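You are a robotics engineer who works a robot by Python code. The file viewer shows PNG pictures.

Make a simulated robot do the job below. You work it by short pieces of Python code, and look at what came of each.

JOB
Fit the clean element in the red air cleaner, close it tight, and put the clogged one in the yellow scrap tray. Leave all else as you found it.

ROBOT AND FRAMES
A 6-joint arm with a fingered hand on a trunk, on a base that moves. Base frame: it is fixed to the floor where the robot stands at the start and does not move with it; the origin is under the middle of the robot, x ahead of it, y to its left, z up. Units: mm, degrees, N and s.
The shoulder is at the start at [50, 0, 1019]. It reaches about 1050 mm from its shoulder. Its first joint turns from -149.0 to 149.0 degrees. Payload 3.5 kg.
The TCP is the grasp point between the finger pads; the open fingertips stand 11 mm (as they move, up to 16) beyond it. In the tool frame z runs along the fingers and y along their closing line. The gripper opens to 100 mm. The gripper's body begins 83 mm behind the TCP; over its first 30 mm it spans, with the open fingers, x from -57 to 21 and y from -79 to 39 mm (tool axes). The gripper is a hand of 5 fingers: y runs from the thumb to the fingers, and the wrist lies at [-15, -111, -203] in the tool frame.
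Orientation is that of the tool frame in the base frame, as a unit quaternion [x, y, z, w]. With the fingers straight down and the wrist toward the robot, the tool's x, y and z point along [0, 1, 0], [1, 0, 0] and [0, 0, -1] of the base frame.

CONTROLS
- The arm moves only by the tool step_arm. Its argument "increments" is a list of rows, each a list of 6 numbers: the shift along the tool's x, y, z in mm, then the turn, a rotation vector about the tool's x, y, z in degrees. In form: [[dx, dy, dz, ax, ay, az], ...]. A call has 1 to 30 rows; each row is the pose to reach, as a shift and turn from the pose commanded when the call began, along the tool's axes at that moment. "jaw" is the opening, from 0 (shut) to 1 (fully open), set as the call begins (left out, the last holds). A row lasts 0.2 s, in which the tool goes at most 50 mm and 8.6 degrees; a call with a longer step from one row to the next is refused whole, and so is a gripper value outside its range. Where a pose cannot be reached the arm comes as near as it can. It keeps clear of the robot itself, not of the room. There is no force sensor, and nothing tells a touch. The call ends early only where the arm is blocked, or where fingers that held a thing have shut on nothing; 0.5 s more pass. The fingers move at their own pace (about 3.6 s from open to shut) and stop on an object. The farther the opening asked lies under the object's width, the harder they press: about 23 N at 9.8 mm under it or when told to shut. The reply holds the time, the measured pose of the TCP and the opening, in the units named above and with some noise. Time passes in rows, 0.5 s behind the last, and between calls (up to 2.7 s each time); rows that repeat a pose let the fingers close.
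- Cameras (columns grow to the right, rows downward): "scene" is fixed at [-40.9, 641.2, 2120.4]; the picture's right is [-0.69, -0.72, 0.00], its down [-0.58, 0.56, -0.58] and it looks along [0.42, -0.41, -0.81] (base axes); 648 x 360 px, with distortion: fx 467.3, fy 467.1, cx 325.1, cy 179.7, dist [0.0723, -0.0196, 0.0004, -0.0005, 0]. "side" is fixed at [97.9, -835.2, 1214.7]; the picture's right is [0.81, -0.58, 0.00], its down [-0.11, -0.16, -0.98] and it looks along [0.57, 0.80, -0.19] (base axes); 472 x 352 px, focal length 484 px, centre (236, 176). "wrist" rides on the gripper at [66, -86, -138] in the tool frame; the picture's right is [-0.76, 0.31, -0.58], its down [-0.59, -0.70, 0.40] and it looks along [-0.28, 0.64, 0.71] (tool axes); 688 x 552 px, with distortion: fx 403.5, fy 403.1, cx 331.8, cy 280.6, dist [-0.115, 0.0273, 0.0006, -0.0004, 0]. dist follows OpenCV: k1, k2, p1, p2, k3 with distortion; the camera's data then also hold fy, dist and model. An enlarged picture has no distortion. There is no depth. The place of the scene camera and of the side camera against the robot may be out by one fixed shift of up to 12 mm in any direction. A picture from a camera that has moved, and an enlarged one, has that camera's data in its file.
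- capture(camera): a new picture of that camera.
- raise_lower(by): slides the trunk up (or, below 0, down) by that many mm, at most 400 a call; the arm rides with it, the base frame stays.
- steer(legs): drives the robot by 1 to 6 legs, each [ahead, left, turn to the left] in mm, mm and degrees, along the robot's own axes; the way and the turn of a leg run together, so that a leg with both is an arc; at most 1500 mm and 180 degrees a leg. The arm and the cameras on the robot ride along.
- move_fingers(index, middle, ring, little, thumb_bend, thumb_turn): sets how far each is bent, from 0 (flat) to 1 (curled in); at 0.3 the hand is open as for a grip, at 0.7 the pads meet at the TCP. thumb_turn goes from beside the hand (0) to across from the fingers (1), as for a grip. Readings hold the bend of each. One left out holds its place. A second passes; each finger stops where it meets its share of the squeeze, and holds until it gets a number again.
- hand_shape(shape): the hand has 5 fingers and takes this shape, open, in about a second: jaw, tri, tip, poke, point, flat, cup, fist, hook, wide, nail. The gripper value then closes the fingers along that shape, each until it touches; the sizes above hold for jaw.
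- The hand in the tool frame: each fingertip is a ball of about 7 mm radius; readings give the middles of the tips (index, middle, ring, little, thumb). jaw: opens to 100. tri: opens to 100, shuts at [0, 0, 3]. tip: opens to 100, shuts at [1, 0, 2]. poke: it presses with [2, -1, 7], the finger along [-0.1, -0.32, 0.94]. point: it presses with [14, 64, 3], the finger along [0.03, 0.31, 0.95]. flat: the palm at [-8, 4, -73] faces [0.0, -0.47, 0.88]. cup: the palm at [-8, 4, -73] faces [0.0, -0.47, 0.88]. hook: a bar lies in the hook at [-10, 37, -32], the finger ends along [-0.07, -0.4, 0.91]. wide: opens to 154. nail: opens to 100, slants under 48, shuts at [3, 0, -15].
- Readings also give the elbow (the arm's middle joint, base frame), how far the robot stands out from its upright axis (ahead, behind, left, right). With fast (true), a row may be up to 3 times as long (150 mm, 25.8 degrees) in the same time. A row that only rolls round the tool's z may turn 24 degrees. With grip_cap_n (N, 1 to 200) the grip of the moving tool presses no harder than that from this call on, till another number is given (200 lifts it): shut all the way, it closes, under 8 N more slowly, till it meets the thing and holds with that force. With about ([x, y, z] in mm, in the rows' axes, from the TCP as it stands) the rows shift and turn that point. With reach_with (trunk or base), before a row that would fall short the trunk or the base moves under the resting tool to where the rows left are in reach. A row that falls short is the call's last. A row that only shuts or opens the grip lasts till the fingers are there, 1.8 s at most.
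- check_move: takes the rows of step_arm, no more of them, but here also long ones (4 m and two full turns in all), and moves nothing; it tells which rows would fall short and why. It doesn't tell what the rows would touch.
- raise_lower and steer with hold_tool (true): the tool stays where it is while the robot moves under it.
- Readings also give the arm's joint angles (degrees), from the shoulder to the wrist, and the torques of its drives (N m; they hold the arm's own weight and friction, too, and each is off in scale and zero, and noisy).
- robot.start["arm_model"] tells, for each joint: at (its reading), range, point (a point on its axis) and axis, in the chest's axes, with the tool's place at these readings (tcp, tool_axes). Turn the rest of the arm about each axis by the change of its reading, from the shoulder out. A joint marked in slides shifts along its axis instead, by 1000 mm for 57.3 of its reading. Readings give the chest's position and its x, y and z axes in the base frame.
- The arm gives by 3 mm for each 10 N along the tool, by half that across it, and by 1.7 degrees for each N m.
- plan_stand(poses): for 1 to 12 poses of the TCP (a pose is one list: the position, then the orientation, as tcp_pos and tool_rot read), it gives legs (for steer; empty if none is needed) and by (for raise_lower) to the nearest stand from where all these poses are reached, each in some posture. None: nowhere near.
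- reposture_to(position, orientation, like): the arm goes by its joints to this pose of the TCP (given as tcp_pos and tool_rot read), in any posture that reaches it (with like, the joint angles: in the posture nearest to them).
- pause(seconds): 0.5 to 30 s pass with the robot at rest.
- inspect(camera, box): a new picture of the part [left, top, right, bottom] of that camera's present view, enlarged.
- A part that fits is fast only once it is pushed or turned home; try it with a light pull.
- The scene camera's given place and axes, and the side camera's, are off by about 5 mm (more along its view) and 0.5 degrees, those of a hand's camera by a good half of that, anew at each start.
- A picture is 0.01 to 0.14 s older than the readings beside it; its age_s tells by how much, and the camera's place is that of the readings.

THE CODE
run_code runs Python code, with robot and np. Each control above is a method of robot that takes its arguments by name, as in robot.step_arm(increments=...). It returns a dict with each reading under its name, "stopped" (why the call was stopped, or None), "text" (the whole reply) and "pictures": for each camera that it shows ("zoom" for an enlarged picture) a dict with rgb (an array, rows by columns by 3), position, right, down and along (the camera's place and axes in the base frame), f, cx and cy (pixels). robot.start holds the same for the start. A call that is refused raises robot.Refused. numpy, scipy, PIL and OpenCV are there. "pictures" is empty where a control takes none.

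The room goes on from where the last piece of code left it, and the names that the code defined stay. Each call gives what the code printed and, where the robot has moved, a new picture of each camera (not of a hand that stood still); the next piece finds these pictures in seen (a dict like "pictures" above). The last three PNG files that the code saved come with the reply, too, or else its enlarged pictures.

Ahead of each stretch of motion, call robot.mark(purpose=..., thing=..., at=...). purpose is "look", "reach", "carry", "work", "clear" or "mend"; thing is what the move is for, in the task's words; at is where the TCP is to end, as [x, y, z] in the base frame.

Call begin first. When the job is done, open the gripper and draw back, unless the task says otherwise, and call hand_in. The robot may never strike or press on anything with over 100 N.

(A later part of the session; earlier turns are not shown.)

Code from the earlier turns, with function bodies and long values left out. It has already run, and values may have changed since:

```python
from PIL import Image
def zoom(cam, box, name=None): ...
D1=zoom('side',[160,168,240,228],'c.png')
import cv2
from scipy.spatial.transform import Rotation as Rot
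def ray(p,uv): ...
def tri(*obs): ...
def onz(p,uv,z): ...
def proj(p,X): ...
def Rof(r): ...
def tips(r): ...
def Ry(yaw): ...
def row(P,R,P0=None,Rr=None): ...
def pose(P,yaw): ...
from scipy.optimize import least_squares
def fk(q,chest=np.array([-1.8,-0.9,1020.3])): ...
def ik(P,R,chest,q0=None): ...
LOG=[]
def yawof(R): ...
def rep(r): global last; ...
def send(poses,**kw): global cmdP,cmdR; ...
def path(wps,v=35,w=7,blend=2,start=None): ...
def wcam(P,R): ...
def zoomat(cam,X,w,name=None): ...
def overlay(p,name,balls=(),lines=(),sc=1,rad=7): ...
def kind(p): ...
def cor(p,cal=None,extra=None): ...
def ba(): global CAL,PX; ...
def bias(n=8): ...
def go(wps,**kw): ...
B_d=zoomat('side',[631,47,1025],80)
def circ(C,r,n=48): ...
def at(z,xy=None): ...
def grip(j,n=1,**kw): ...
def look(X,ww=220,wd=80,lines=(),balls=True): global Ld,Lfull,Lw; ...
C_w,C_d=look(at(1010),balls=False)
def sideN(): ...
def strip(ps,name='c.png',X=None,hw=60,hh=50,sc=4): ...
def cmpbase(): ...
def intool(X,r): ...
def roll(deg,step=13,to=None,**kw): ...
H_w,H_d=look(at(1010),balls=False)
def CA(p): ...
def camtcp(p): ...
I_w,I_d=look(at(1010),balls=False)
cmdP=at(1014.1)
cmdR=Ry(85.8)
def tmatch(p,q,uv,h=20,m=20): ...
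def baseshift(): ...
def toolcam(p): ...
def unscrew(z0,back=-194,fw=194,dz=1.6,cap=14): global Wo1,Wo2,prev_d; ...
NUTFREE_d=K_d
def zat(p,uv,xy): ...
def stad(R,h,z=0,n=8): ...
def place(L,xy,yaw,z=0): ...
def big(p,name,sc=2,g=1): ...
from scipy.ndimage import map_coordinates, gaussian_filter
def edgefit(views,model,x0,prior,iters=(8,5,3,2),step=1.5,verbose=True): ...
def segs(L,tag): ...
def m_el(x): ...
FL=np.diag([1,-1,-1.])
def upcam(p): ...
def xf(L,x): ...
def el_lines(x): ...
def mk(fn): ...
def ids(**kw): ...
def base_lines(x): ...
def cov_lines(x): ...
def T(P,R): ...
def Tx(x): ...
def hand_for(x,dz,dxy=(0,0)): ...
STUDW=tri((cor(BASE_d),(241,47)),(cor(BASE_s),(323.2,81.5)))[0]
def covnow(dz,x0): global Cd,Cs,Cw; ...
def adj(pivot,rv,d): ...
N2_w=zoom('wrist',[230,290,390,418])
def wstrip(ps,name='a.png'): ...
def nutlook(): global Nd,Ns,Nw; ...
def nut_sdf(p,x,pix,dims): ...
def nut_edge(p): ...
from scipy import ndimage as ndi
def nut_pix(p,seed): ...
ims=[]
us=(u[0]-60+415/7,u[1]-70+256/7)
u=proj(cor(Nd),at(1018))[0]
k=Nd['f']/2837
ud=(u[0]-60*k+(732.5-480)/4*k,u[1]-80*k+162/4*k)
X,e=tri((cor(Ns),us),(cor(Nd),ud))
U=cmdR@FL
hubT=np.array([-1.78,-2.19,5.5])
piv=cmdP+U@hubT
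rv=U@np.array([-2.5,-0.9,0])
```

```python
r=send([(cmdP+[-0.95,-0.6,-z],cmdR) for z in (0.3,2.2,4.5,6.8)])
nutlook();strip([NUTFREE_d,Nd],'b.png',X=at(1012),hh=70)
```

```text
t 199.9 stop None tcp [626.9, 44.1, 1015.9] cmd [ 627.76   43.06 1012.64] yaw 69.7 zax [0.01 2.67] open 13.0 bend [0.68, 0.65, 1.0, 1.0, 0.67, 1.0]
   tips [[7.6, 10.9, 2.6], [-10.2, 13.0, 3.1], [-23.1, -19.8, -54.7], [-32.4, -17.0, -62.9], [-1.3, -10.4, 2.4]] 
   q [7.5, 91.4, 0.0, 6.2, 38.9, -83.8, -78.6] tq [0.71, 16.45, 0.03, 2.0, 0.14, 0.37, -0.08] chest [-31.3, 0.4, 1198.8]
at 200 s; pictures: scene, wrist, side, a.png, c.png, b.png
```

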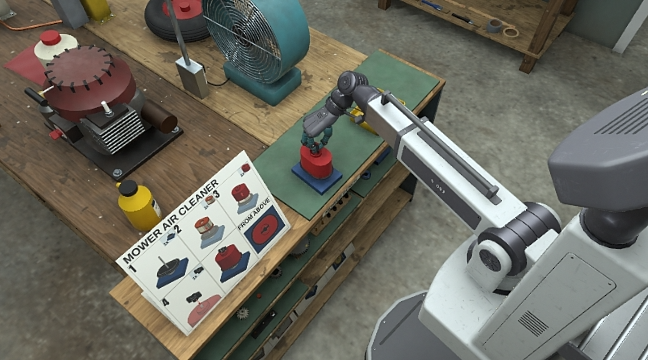

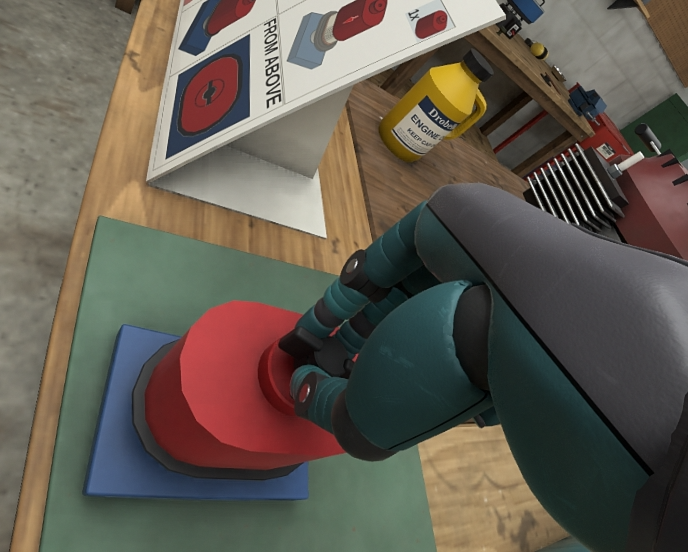

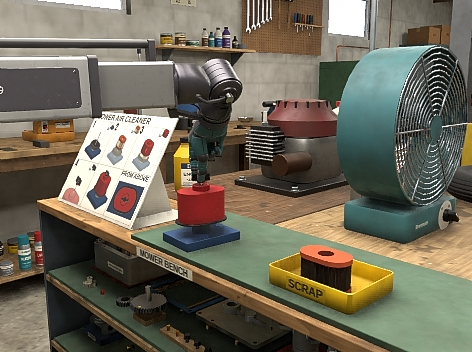

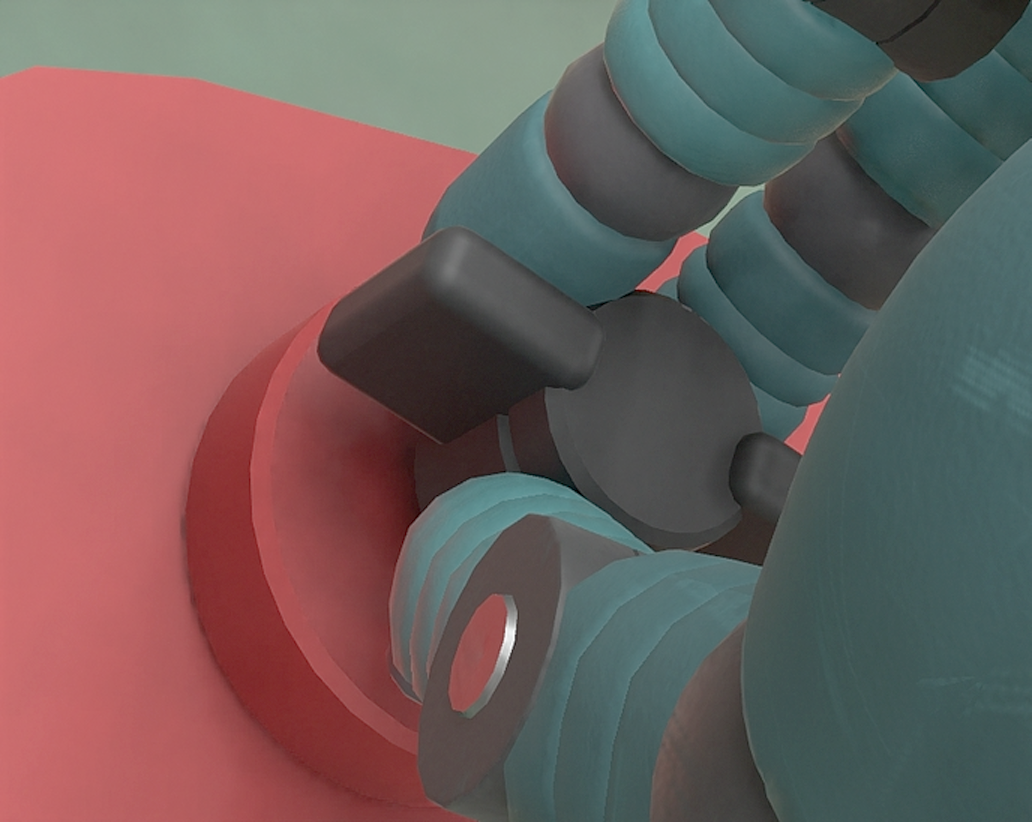

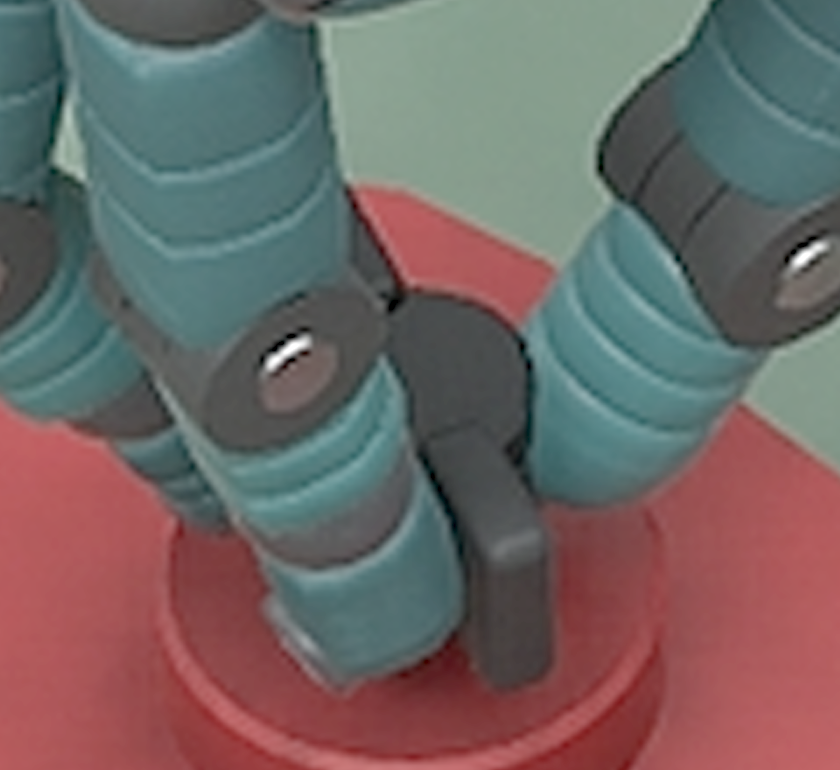

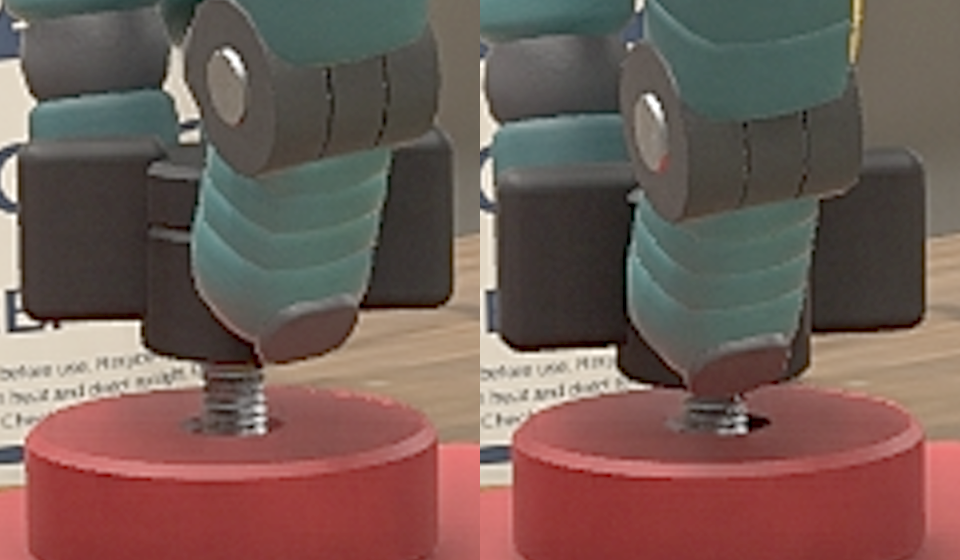

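```python
NX=np.array([630.8,44.4])
def turn_poses(deg,dz,step=8.3):
    n=int(np.ceil(abs(deg)/step))+1;w=np.ones(n);w[0]=w[-1]=.5;s=np.cumsum(w)/w.sum()
    return [adj(at(1015),[0,0,deg*k],[0,0,dz*k]) for k in s]
for deg in (-180,-175,-170):
    ps=turn_poses(deg,-0.6);t=robot.check_move(increments=[row(*p) for p in ps])['text'];print(deg,t[:90])
    if t.startswith('every'): break
robot.mark(purpose='work',thing='wing nut',at=ps[-1][0].tolist())
r=send(ps)
p0=Nd;nutlook();strip([p0,Nd],'b.png',X=at(1010),hh=55)
```

```text
-180 every row is in reach
fingertips at the last pose, as now bent (base frame): [[637.0, 31.0
t 204.8 stop None tcp [634.3, 44.9, 1015.2] cmd [ 633.84   45.74 1012.04] yaw -110.6 zax [ 0.07 -2.81] open 13.1 bend [0.69, 0.66, 1.0, 1.0, 0.66, 1.0]
   tips [[8.2, 10.8, 1.4], [-8.5, 12.3, 3.3], [-23.1, -19.8, -54.7], [-32.4, -17.0, -62.9], [0.4, -11.8, 2.3]] 
   q [-14.3, 91.2, 0.0, 10.3, -34.8, -111.6, 118.0] tq [0.66, 16.51, -0.1, -3.76, -0.47, -1.03, -0.04] chest [-30.4, 2.0, 1197.7]
at 205 s; pictures: scene, wrist, side, a.png, c.png, b.png
```

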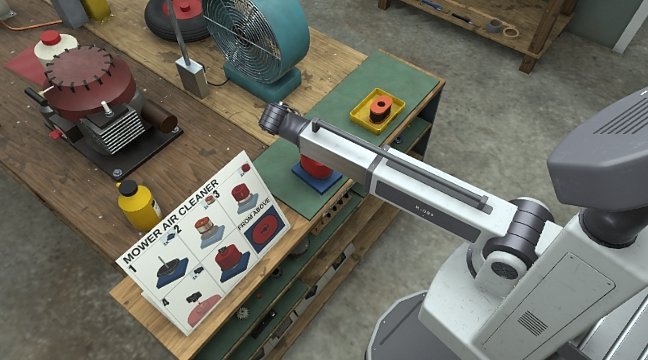

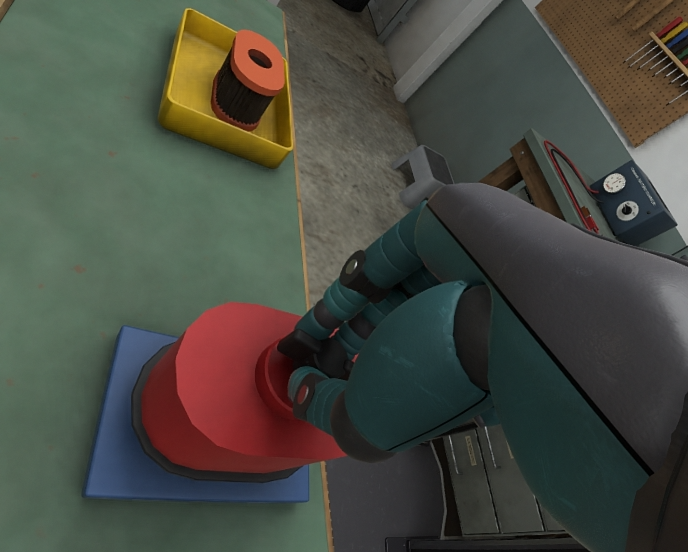

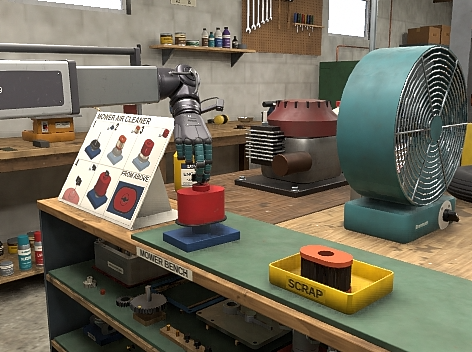

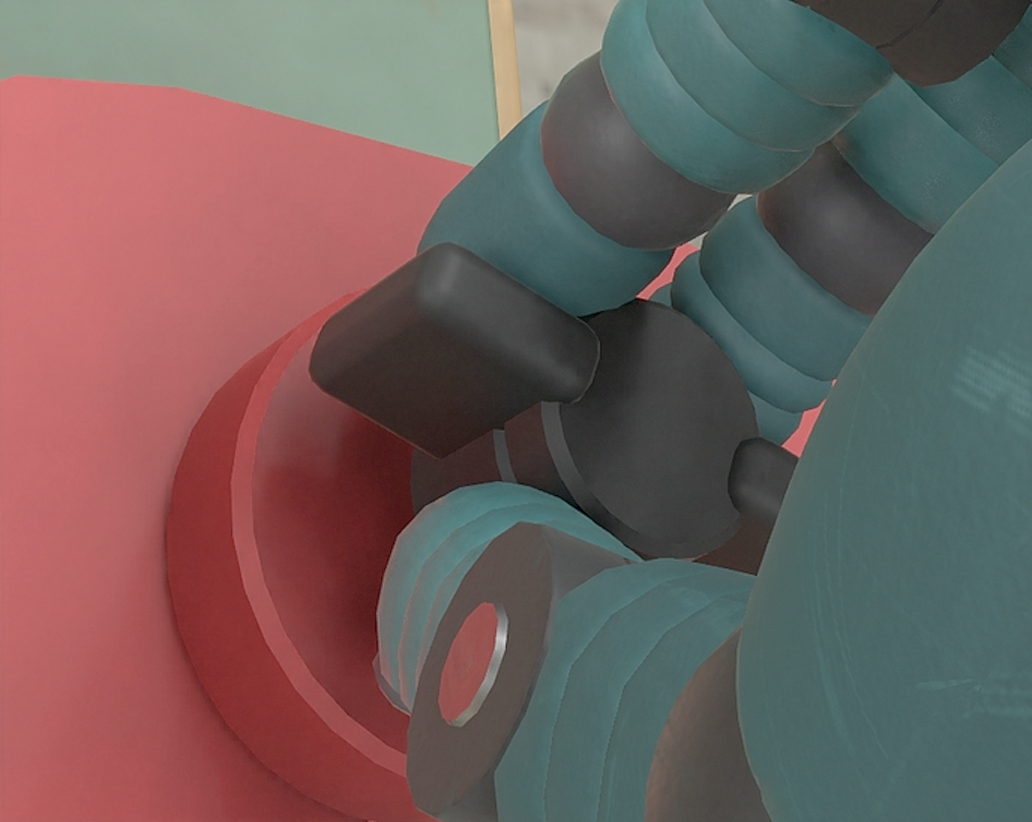

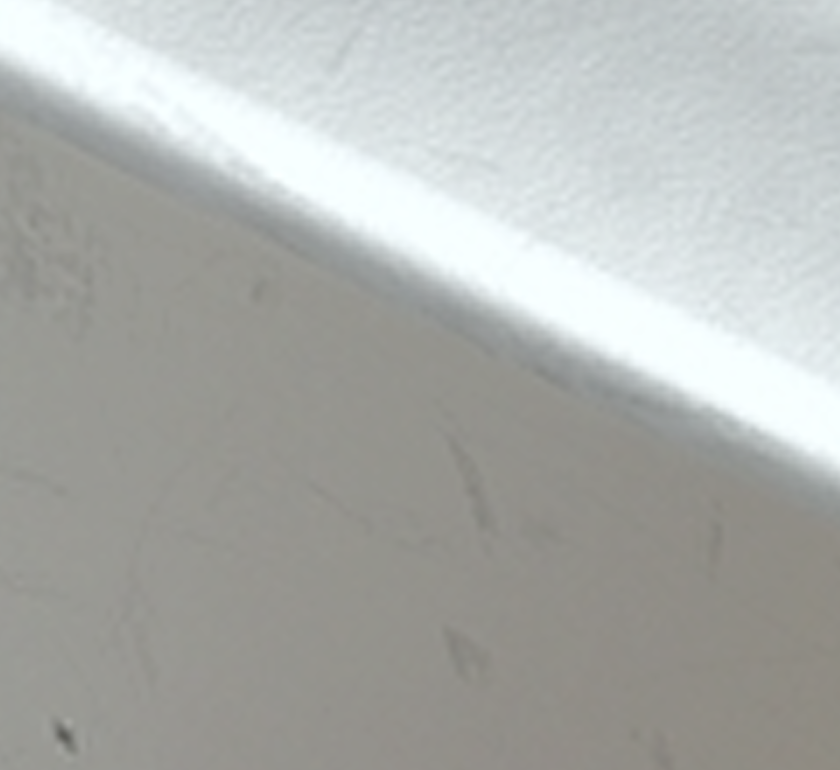

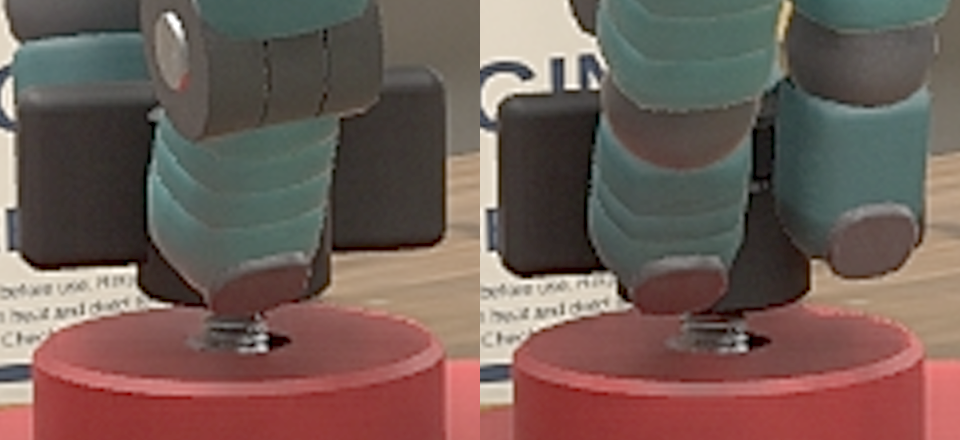

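```python
robot.mark(purpose='work',thing='wing nut',at=at(1015).tolist())
r=grip(0.52,1)
ys=np.r_[-103,np.linspace(-103,62,9)[1:],72]
r=send([(at(1014.0),Ry(y)) for y in ys])
Wo2=zoom('wrist',[230,290,390,418]);p0=zoomat('side',at(1010),80)
r=grip(0,1,grip_cap_n=14)
r=roll(-184,step=16,to=at(1013.0))
Nw=zoom('wrist',[230,290,390,418]);Nd=zoomat('side',at(1010),80)
wstrip([Wo2,Nw]);strip([p0,Nd],'b.png',X=at(1008),hh=50)
```

```text
t 206.6 stop None tcp [633.9, 43.9, 1014.0] cmd [ 633.84   45.74 1012.04] yaw -110.4 zax [-0.11 -2.54] open 52.3 bend [0.49, 0.49, 0.94, 0.96, 0.49, 1.0]
   tips [[8.8, 33.0, 4.3], [-7.7, 33.2, 3.8], [-23.4, -17.6, -41.4], [-33.1, -15.9, -50.0], [-0.1, -32.3, 3.1]] 
   q [-14.3, 91.2, 0.0, 10.3, -34.6, -111.5, 117.8] tq [-0.08, 19.15, 0.0, 0.74, -0.79, -0.25, -0.01] chest [-30.6, 2.0, 1197.7]
t 209.0 stop None tcp [630.3, 45.3, 1016.7] cmd [ 630.8   44.4 1014. ] yaw 71.8 zax [0.24 0.08] open 52.5 bend [0.49, 0.49, 0.94, 0.96, 0.49, 1.0]
   tips [[8.8, 33.0, 4.3], [-7.7, 33.2, 3.8], [-24.1, -17.1, -40.2], [-33.1, -15.9, -50.0], [0.4, -33.7, 2.5]] 
   q [6.5, 92.0, 0.0, 6.5, 36.4, -84.3, -79.6] tq [0.3, 17.44, 0.03, 0.57, 0.74, 0.25, -0.02] chest [-30.6, 1.5, 1197.7]
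t 211.7 stop None tcp [630.1, 43.6, 1015.7] cmd [ 630.8   44.4 1014. ] yaw 71.6 zax [0.02 0.11] open 13.5 bend [0.68, 0.67, 0.97, 1.0, 0.65, 1.0]
   tips [[7.9, 12.5, 2.8], [-8.9, 11.6, 4.1], [-23.1, -18.7, -47.6], [-30.5, -16.2, -56.8], [1.2, -12.8, 1.8]] 
   q [6.6, 91.9, 0.0, 6.5, 36.5, -84.5, -79.4] tq [-0.47, 18.58, 0.13, 1.28, 1.01, 0.24, 0.03] chest [-31.4, 0.2, 1198.6]
t 214.7 stop None tcp [631.3, 45.4, 1014.4] cmd [ 630.8   44.4 1013. ] yaw -112.1 zax [ 0.25 -0.52] open 12.9 bend [0.69, 0.67, 1.0, 1.0, 0.65, 1.0]
   tips [[9.2, 10.6, 2.2], [-8.9, 10.1, 3.6], [-21.9, -18.6, -55.6], [-31.0, -17.8, -62.4], [-0.3, -13.1, 2.5]] 
   q [-13.5, 91.7, 0.0, 10.1, -32.3, -111.7, 118.9] tq [1.04, 19.02, 0.01, -1.71, -1.0, -0.78, 0.03] chest [-30.4, 1.1, 1198.9]
at 215 s; pictures: scene, wrist, side, a.png, b.png
```

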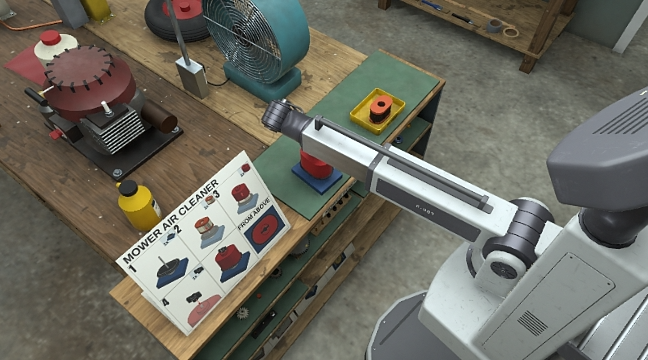

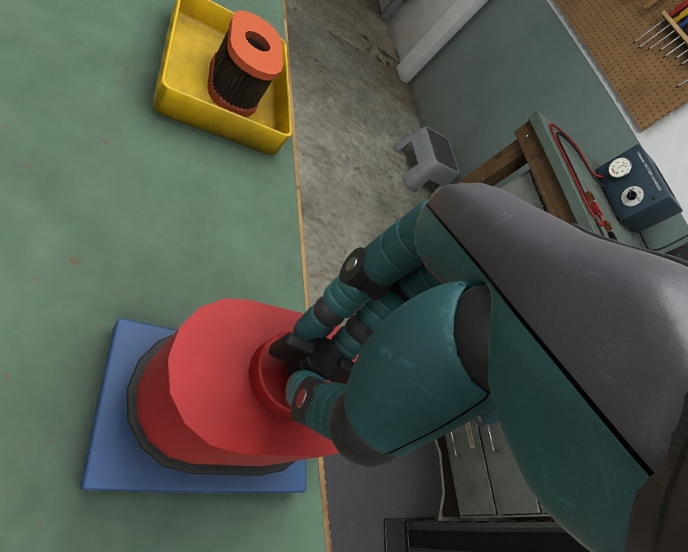

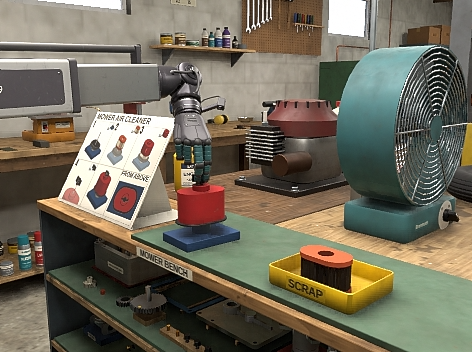

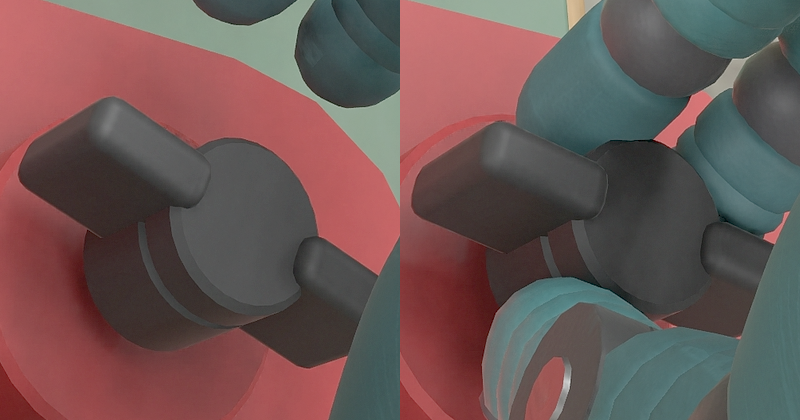

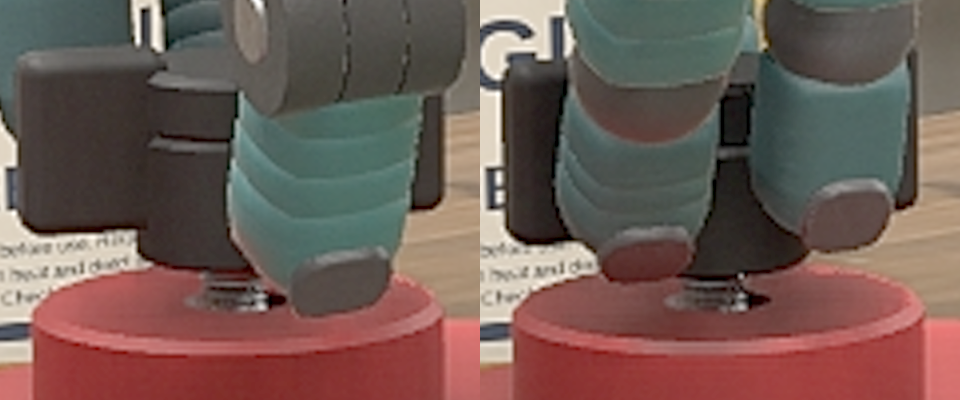

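```python
def wing_rel(p,verbose=False):
    """wing angle (deg, anticlockwise from above) against the hand, from an open-hand wrist picture over the red cover"""
    im=cv2.GaussianBlur(p['rgb'].astype(np.float32),(0,0),1)+2;rg=im[...,0]/im[...,1]
    grey=(rg>.8)&(rg<2.1)&(im.max(2)<80);red=(rg>=2.1)|((rg>1.5)&(im[...,0]>90))
    ys,xs=np.mgrid[100:470:3,140:560:3];pix=np.stack([xs.ravel(),ys.ravel()],1).astype(float)
    lab=grey[ys,xs].ravel()*1.-red[ys,xs].ravel();keep=lab!=0;pix=pix[keep];lab=lab[keep];c=upcam(p)
    dims=(19.8,2.9,3.6,19.3,1.5,8.6,17.5)
    def f(y): return np.tanh(-nut_sdf(c,np.r_[y[0],y[1],-12.5,0,0,y[2]],pix,dims)/4)-lab
    a0=min(range(-30,31,10),key=lambda a:(f([.5,.5,a])**2).sum())
    s=least_squares(f,[.5,.5,a0],diff_step=None,x_scale=[1,1,4],max_nfev=15)
    return s.x
print(wing_rel(Wo2),wing_rel(Nw),wing_rel(Wo1))
SD=[Nd]
def screw(z0,end=-113,cap=14,dz=-0.7,step=16):
    global Wo1,Wo2,Nw,Nd
    r=grip(0.5,1);Wo1=zoom('wrist',[230,290,390,418]);x=wing_rel(Wo1);y=yawof(cmdR);print('nut in hand',x,'nut yaw',y+x[2])
    assert abs(x[2])<25 and np.hypot(*x[:2])<3.5
    tgt=min(y+x[2]+180-3,80);assert y+x[2]+180-tgt<14
    r=roll(tgt-y,step=22,to=at(z0));Wo2=zoom('wrist',[230,290,390,418]);print('nut in hand',wing_rel(Wo2))
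    r=grip(0,1,grip_cap_n=cap)
    r=roll(end-tgt,step=step,to=at(z0+dz))
    Nw=zoom('wrist',[230,290,390,418]);Nd=zoomat('side',at(1010),80);SD.append(Nd)
_rep=rep
def rep(r):
    global last
    last=r;LOG.append(r);print('t',r['t'],r['stopped'],r['tcp_pos'],'yaw %.1f'%yawof(Rof(r)),'open',r['opening'],'tq',r['joint torques'])
if abs(wing_rel(Wo2)[2])<5:
    for z in (1013.5,1013.0,1012.5): screw(z)
    wstrip([Wo1,Wo2,Nw]);strip(SD[-3:],'b.png',X=at(1008),hh=50);bs=baseshift()
```

```text
[0.77 0.2  0.82] [ 0.6   0.04 11.  ] [ 1.22  0.55 -8.96]
t 216.5 None [630.6, 43.6, 1015.2] yaw -112.0 open 51.2 tq [0.02, 19.13, -0.06, 1.3, -0.76, -0.27, -0.01]
nut in hand [ 1.2   0.44 10.73] nut yaw -101.27023194575636
t 218.9 None [630.6, 43.9, 1014.8] yaw 75.6 open 50.9 tq [0.34, 17.67, 0.01, 0.88, 0.77, 0.11, 0.02]
nut in hand [0.25 0.65 3.78]
t 221.4 None [630.6, 43.8, 1014.3] yaw 75.4 open 11.5 tq [-0.16, 19.44, 0.02, 1.21, 0.87, 0.18, 0.03]
t 224.5 None [630.6, 43.4, 1015.3] yaw -113.4 open 11.2 tq [0.79, 20.9, -0.03, -1.78, -1.1, -0.79, 0.01]
t 226.2 None [631.0, 43.5, 1015.3] yaw -113.2 open 51.0 tq [-0.07, 19.12, -0.02, 1.17, -0.72, -0.27, -0.01]
nut in hand [ 1.38  0.98 13.75] nut yaw -99.25444193187285
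t 228.7 None [629.7, 43.4, 1015.6] yaw 77.7 open 51.0 tq [-0.29, 17.69, 0.0, 1.03, 0.75, 0.04, 0.02]
nut in hand [ 0.66 -0.3   2.63]
t 231.4 None [631.0, 42.7, 1014.6] yaw 77.7 open 13.3 tq [0.14, 19.2, -0.01, 1.36, 0.85, 0.25, 0.0]
t 234.4 None [631.2, 44.9, 1014.8] yaw -113.2 open 12.5 tq [0.71, 20.4, -0.03, -2.36, -0.99, -1.21, 0.0]
t 236.0 None [630.4, 45.4, 1013.7] yaw -113.2 open 50.7 tq [-0.04, 19.13, -0.02, 1.1, -0.74, -0.27, 0.0]
nut in hand [1.63 0.99 9.52] nut yaw -103.47819397889734
t 238.5 None [630.1, 42.6, 1013.8] yaw 73.2 open 51.4 tq [-0.22, 17.48, -0.09, 1.34, 0.78, 0.14, 0.04]
nut in hand [ 0.33 -0.25  3.02]
t 241.0 None [630.0, 42.3, 1013.2] yaw 73.2 open 9.7 tq [0.08, 18.39, 0.01, 0.34, 0.62, 0.06, 0.05]
t 244.8 None [630.0, 42.6, 1012.8] yaw -113.1 open 9.0 tq [0.95, 20.27, 0.11, -1.79, -1.18, -0.97, 0.02]
base shift [ 1.71 -2.27  0.25] n 6 rms 0.15
at 245 s; pictures: scene, wrist, side, a.png, b.png
```

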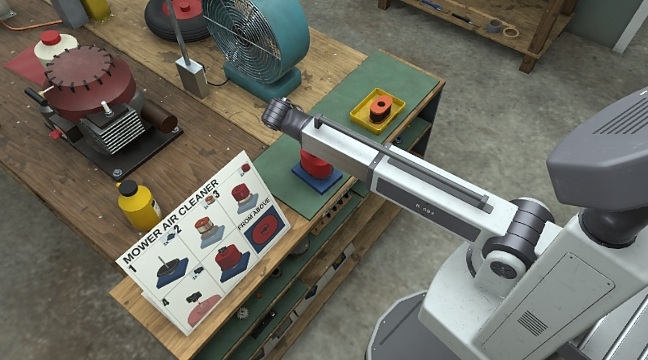

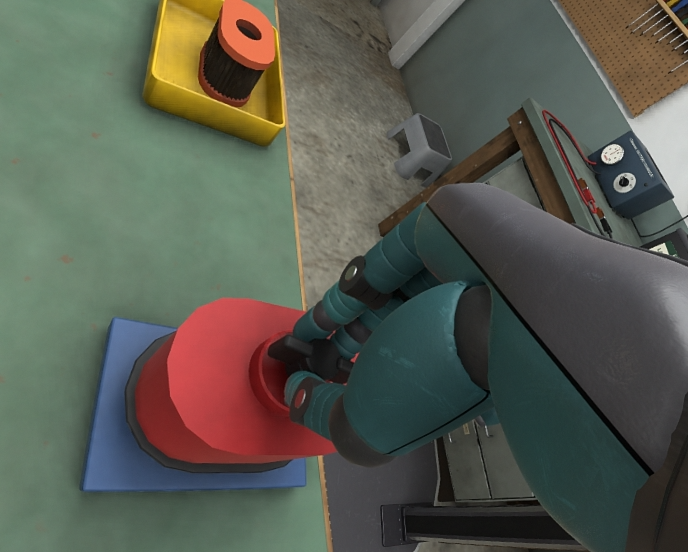

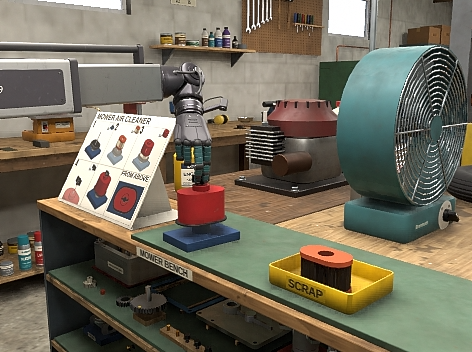

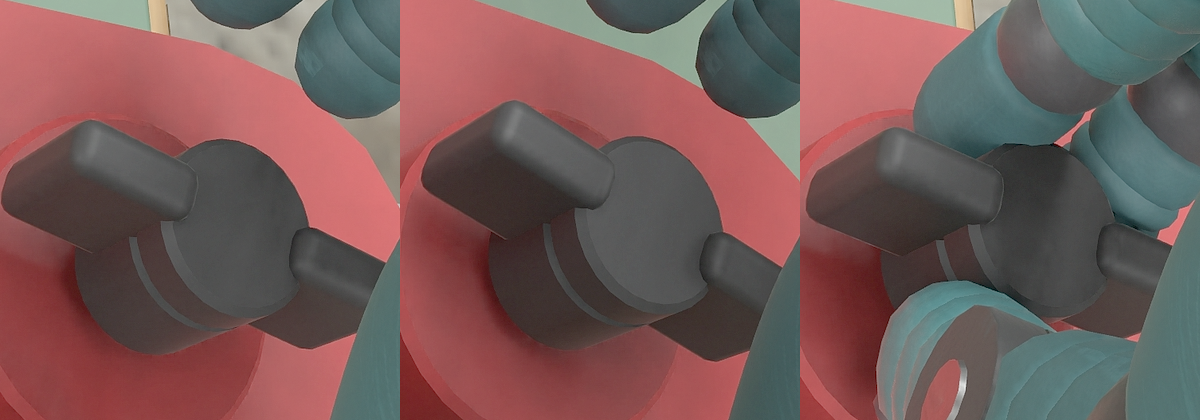

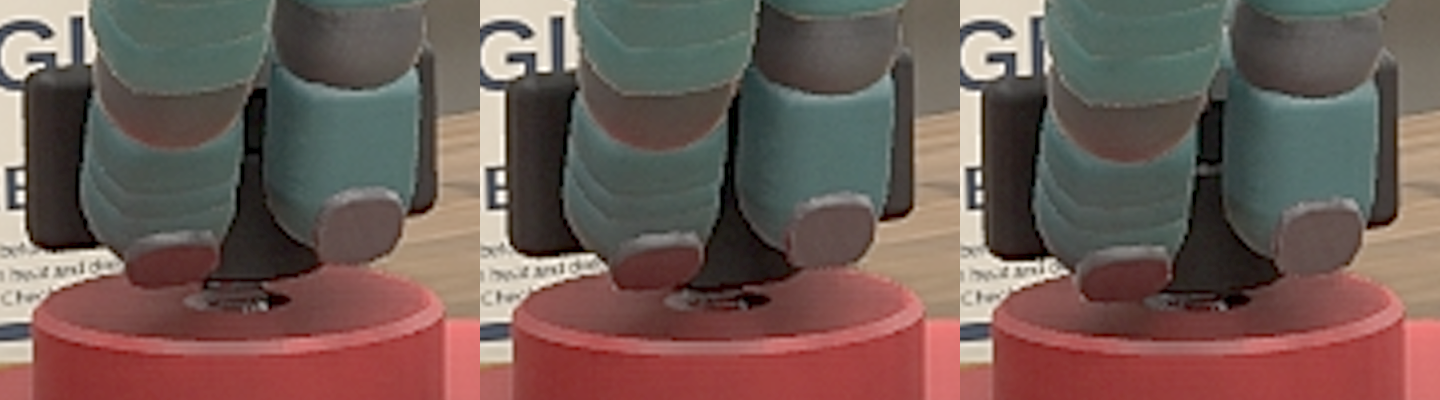

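```python
NX=NX+[0.6,0.2]
for z in (1012.0,1011.5,1011.0): screw(z)
wstrip([Wo1,Wo2,Nw]);strip([SD[-2],SD[-1],C_d],'b.png',X=at(1008),hh=50);bs=baseshift();print(wing_rel(Nw))
```

```text
t 246.5 None [630.3, 42.7, 1015.7] yaw -113.1 open 50.8 tq [0.03, 19.08, -0.03, 1.31, -0.73, -0.27, -0.01]
nut in hand [ 1.94  2.07 10.63] nut yaw -102.37187991454786
t 249.0 None [630.5, 41.5, 1014.7] yaw 74.3 open 50.8 tq [0.19, 17.52, -0.06, 1.28, 0.78, 0.09, 0.03]
nut in hand [ 0.84 -0.76  2.88]
t 252.3 None [631.0, 41.9, 1014.6] yaw 74.4 open 9.8 tq [-1.31, 18.02, -0.02, 0.79, 1.15, 0.13, 0.04]
t 255.3 None [630.8, 44.5, 1013.7] yaw -113.1 open 11.3 tq [1.13, 19.28, -0.02, -1.13, -0.98, -0.82, 0.0]
t 257.2 None [631.2, 44.5, 1013.6] yaw -113.0 open 50.6 tq [-0.05, 19.33, -0.05, 1.13, -0.73, -0.27, -0.01]
nut in hand [ 1.02  0.01 10.32] nut yaw -102.68346341145612
t 259.6 None [630.1, 43.6, 1014.2] yaw 74.3 open 50.7 tq [0.05, 18.12, -0.04, 0.4, 0.76, 0.22, -0.04]
nut in hand [0.82 0.94 3.82]
t 262.3 None [629.9, 43.3, 1014.0] yaw 74.1 open 10.8 tq [0.03, 19.39, -0.08, 2.16, 0.87, 0.47, -0.03]
t 265.3 None [630.2, 43.6, 1012.4] yaw -113.1 open 8.4 tq [0.51, 18.47, -0.02, -1.92, -0.68, -0.89, -0.07]
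t 267.2 None [629.9, 43.4, 1012.7] yaw -113.4 open 52.5 tq [-0.05, 19.4, 0.01, 1.07, -0.75, -0.29, 0.01]
nut in hand [ 0.84  0.56 13.32] nut yaw -99.68223666750532
t 269.9 None [631.0, 44.1, 1014.1] yaw 77.0 open 52.5 tq [-0.33, 18.31, 0.0, -0.06, 0.61, 0.08, 0.03]
nut in hand [1.16 0.52 2.83]
t 272.6 None [630.9, 44.1, 1013.8] yaw 77.1 open 11.6 tq [-0.59, 18.06, 0.01, 0.67, 0.79, 0.13, 0.03]
t 275.7 None [630.5, 43.6, 1012.9] yaw -113.3 open 9.5 tq [-0.14, 18.51, 0.01, 0.01, -0.85, -0.46, -0.02]
base shift [ 1.69 -2.37  0.24] n 6 rms 0.14
[ 0.9   0.51 10.3 ]
at 276 s; pictures: scene, wrist, side, a.png, b.png
```

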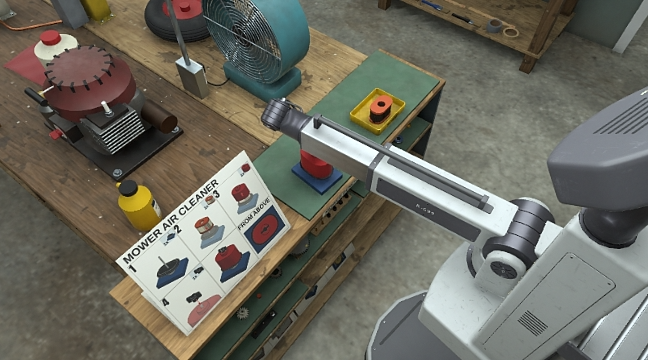

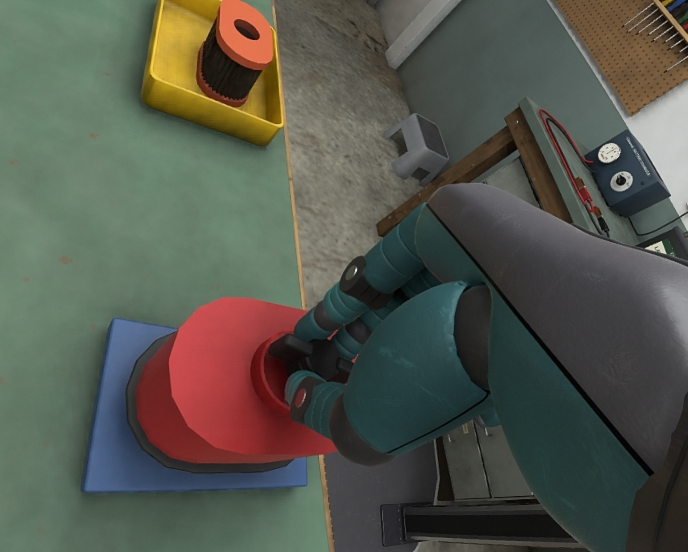

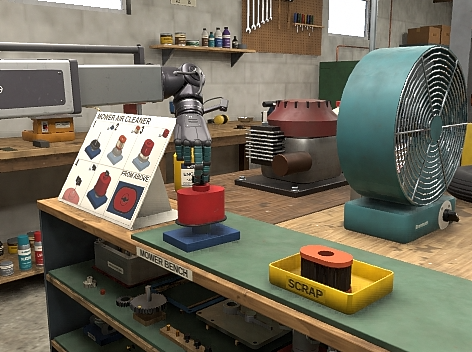

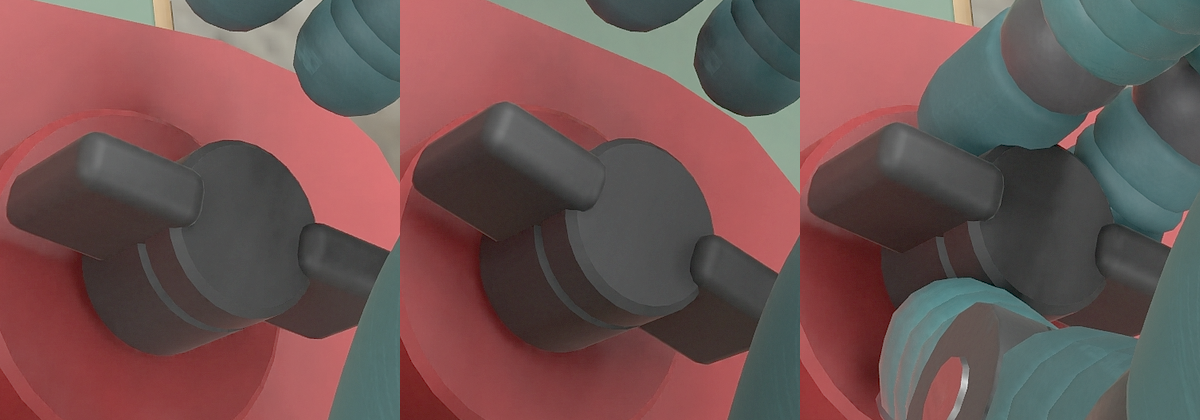

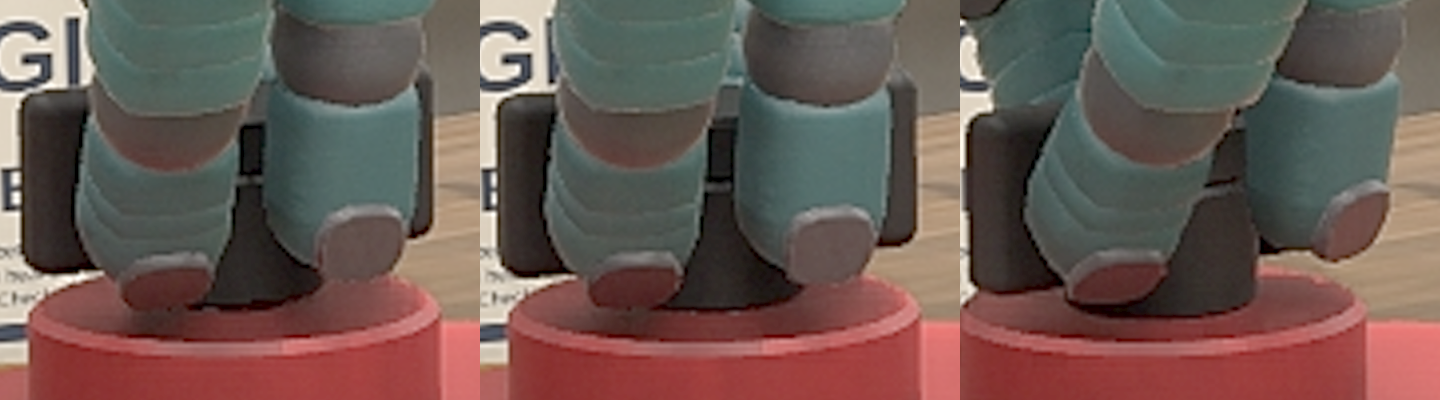

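```python
r=grip(0.5,1);Wo1=zoom('wrist',[230,290,390,418]);x=wing_rel(Wo1);y=yawof(cmdR);print(x,y+x[2])
tgt=min(y+x[2]+180-2,80)
r=roll(tgt-y,step=22,to=at(1010.7));Wo2=zoom('wrist',[230,290,390,418]);print(wing_rel(Wo2))
P_d=zoomat('side',at(1010),80)
def groove(p,shift):
    # height of the hub's bright groove line, on the hub's left part
    C=np.array([629.45+shift[0],47.3+shift[1]]);c=cor(p);v=C-c['position'][:2];v/=np.linalg.norm(v);rt=np.array([v[1],-v[0]])
    zs=np.arange(1006,1016,.02);g=p['rgb'].astype(float).mean(2);prof=0
    for s in np.linspace(-6,-3.5,8):
        xy=C+s*rt-np.sqrt(8.4**2-s*s)*v;U=proj(c,np.c_[np.tile(xy,(len(zs),1)),zs]);prof=prof+map_coordinates(g,U[:,::-1].T,order=3)
    return round(zs[np.argmin(np.gradient(gaussian_filter(prof,8)))],2)
print('start',groove(D1,(0,0)),groove(B_d,(0,0)),'0.95 turn out',groove(H_d,(.9,-.5)),'1.44 out',groove(I_d,(.9,-.5)),'now',groove(P_d,(1.7,-2.35)))
strip([D1,H_d,P_d],'b.png',X=at(1008),hh=50)
r=grip(0,1,grip_cap_n=200)
```

```text
t 277.6 None [630.2, 43.1, 1012.8] yaw -113.1 open 49.4 tq [0.0, 19.31, -0.07, 0.61, -0.73, -0.29, 0.0]
[ 1.33  0.96 10.66] -102.34197765971055
t 280.0 None [630.5, 43.6, 1013.5] yaw 75.5 open 49.4 tq [0.34, 17.59, -0.06, 1.12, 0.78, 0.1, 0.03]
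[1.48 1.21 2.45]
start 1010.22 1010.22 0.95 turn out 1011.14 1.44 out 1011.6 now 1011.22
t 282.5 None [630.9, 42.7, 1012.9] yaw 75.3 open 10.4 tq [-0.52, 18.59, 0.01, 0.16, 0.93, -0.12, 0.06]
at 283 s; pictures: scene, wrist, side, b.png
```

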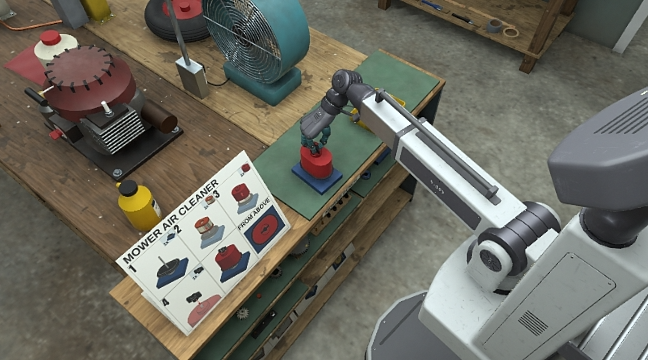

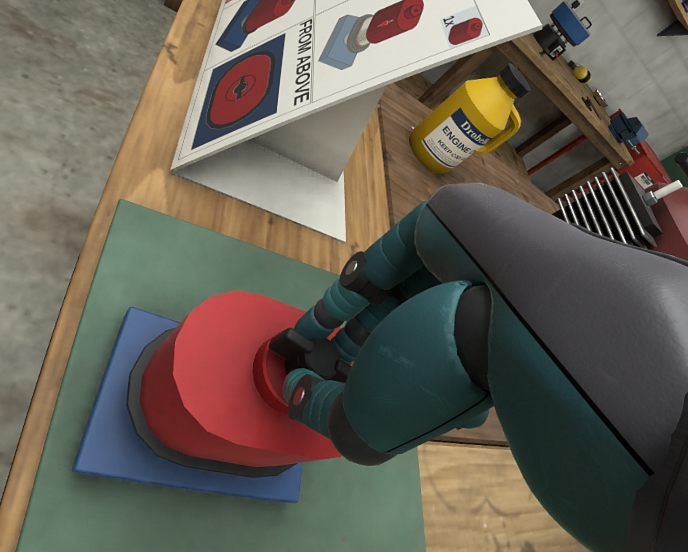

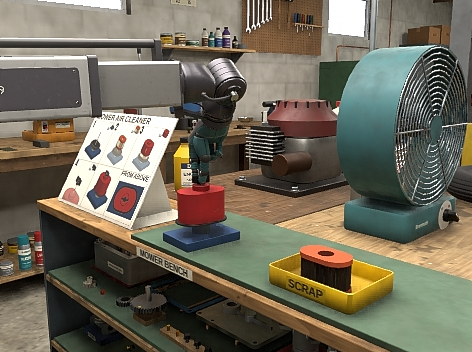

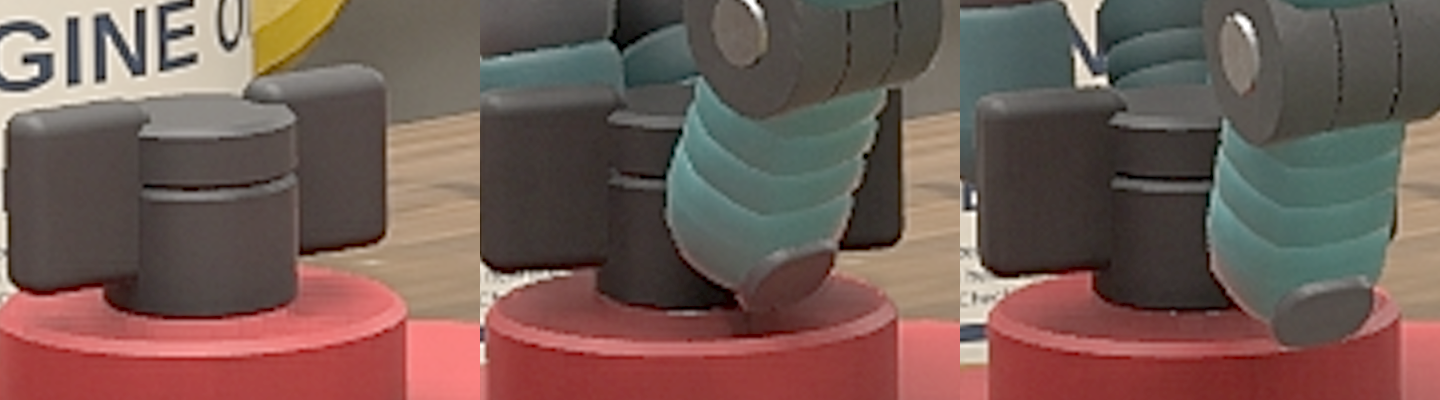

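```python
r=roll(-114-yawof(cmdR),step=15,to=at(1010.1))
Nw=zoom('wrist',[230,290,390,418]);Nd=zoomat('side',at(1010),80);SD.append(Nd)
print(wing_rel(Nw));bs=baseshift();wstrip([Wo2,Nw]);strip([SD[-2],SD[-1],C_d],'b.png',X=at(1008),hh=50)
```

```text
t 285.8 None [633.3, 43.8, 1010.8] yaw -114.5 open 9.3 tq [-0.76, 20.65, 0.08, -0.76, -0.55, -0.8, -0.06]
[-0.96 -0.28 26.48]
base shift [ 1.52 -2.93  0.15] n 6 rms 0.13
at 286 s; pictures: scene, wrist, side, a.png, b.png
```

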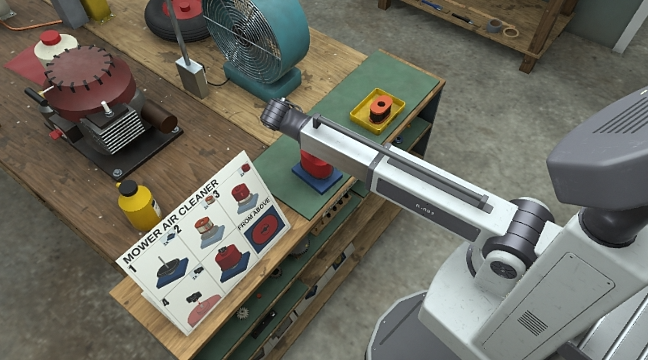

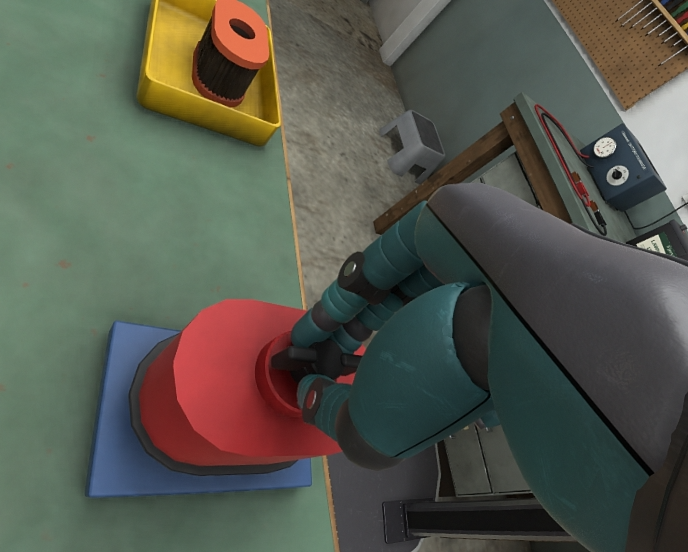

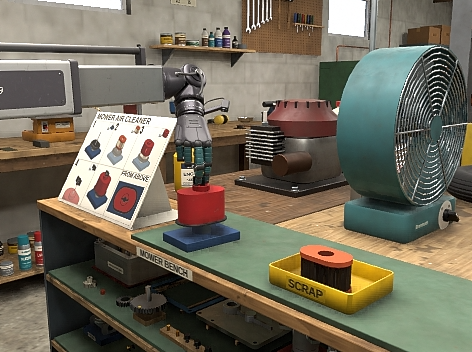

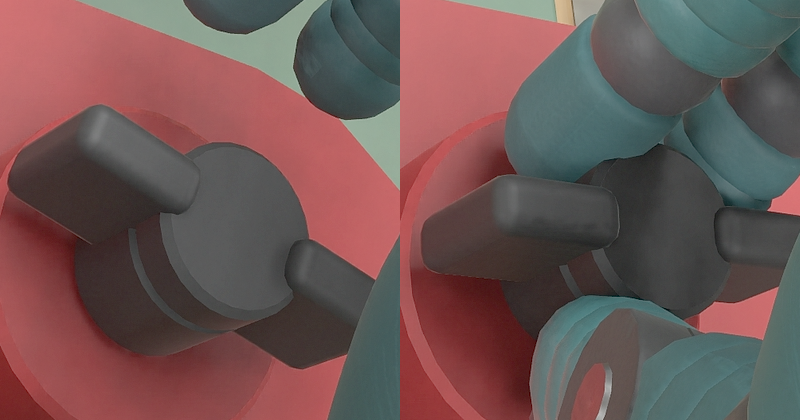

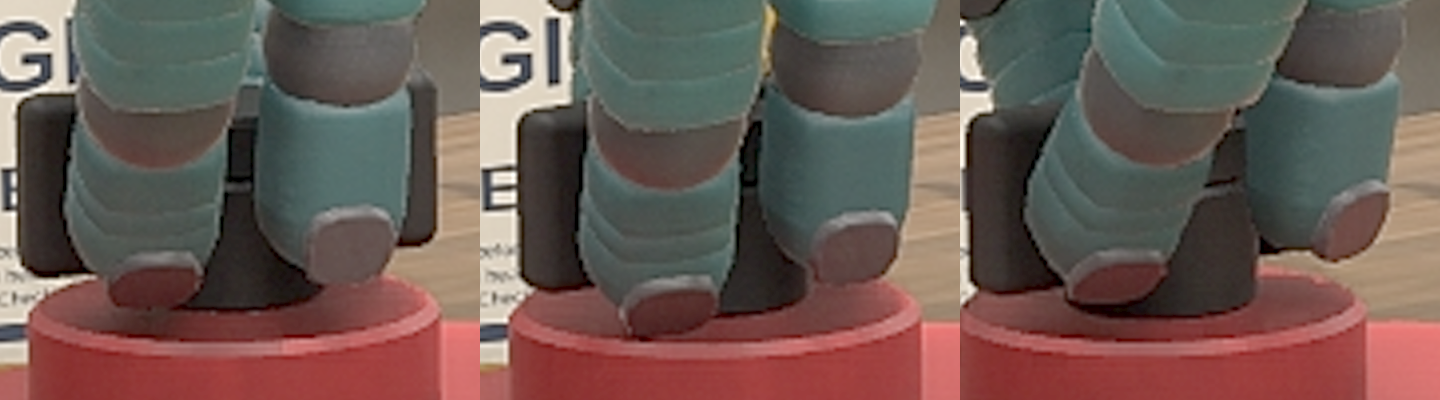

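```python
def wrench(r1,r0):
    q=np.array(r1['joint angles']);P0,R0_=fk(q);J=[]
    for i in (0,1,3,4,5,6):
        q2=q.copy();q2[i]+=.01;P,R=fk(q2);k=np.radians(.01)
        J.append(np.r_[(P-P0)/1000/k,Rot.from_matrix(R@R0_.T).as_rotvec()/k])
    J=np.array(J);d=(np.array(r1['joint torques'])-r0['joint torques'])[[0,1,3,4,5,6]]
    sg=np.array([.3,.5,.5,.06,.06,.025]);A=J[:,[0,1,2,5]]/sg[:,None]
    return np.linalg.lstsq(A,d/sg,rcond=None)[0]
r1=last
r=grip(0.5,1);print('F,Mz',wrench(r1,r));Wo1=zoom('wrist',[230,290,390,418]);x=wing_rel(Wo1);y=yawof(cmdR);print(x,y+x[2])
NX=NX+[-0.2,-0.6]
tgt=min(y+x[2]+180,83)
r=roll(tgt-y,step=22,to=at(1010.5));Wo2=zoom('wrist',[230,290,390,418]);print(wing_rel(Wo2));r_free=r
P_d=zoomat('side',at(1010),80);print('now',groove(P_d,(1.5,-2.9)))
strip([D1,P_d],'b.png',X=at(1008),hh=50);wstrip([Wo1,Wo2])
```

```text
t 287.7 None [630.3, 44.4, 1012.9] yaw -114.1 open 54.3 tq [-0.11, 19.16, -0.05, 0.96, -0.72, -0.29, 0.01]
F,Mz [-1.98  1.37  2.21  0.01]
[ 1.2   0.25 13.53] -100.47412127548232
t 290.3 None [630.8, 42.7, 1012.6] yaw 79.4 open 53.5 tq [0.4, 17.81, -0.03, 1.13, 0.71, 0.12, -0.06]
[1.05 0.69 0.1 ]
now 1010.74
at 290 s; pictures: scene, wrist, side, b.png, a.png
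```

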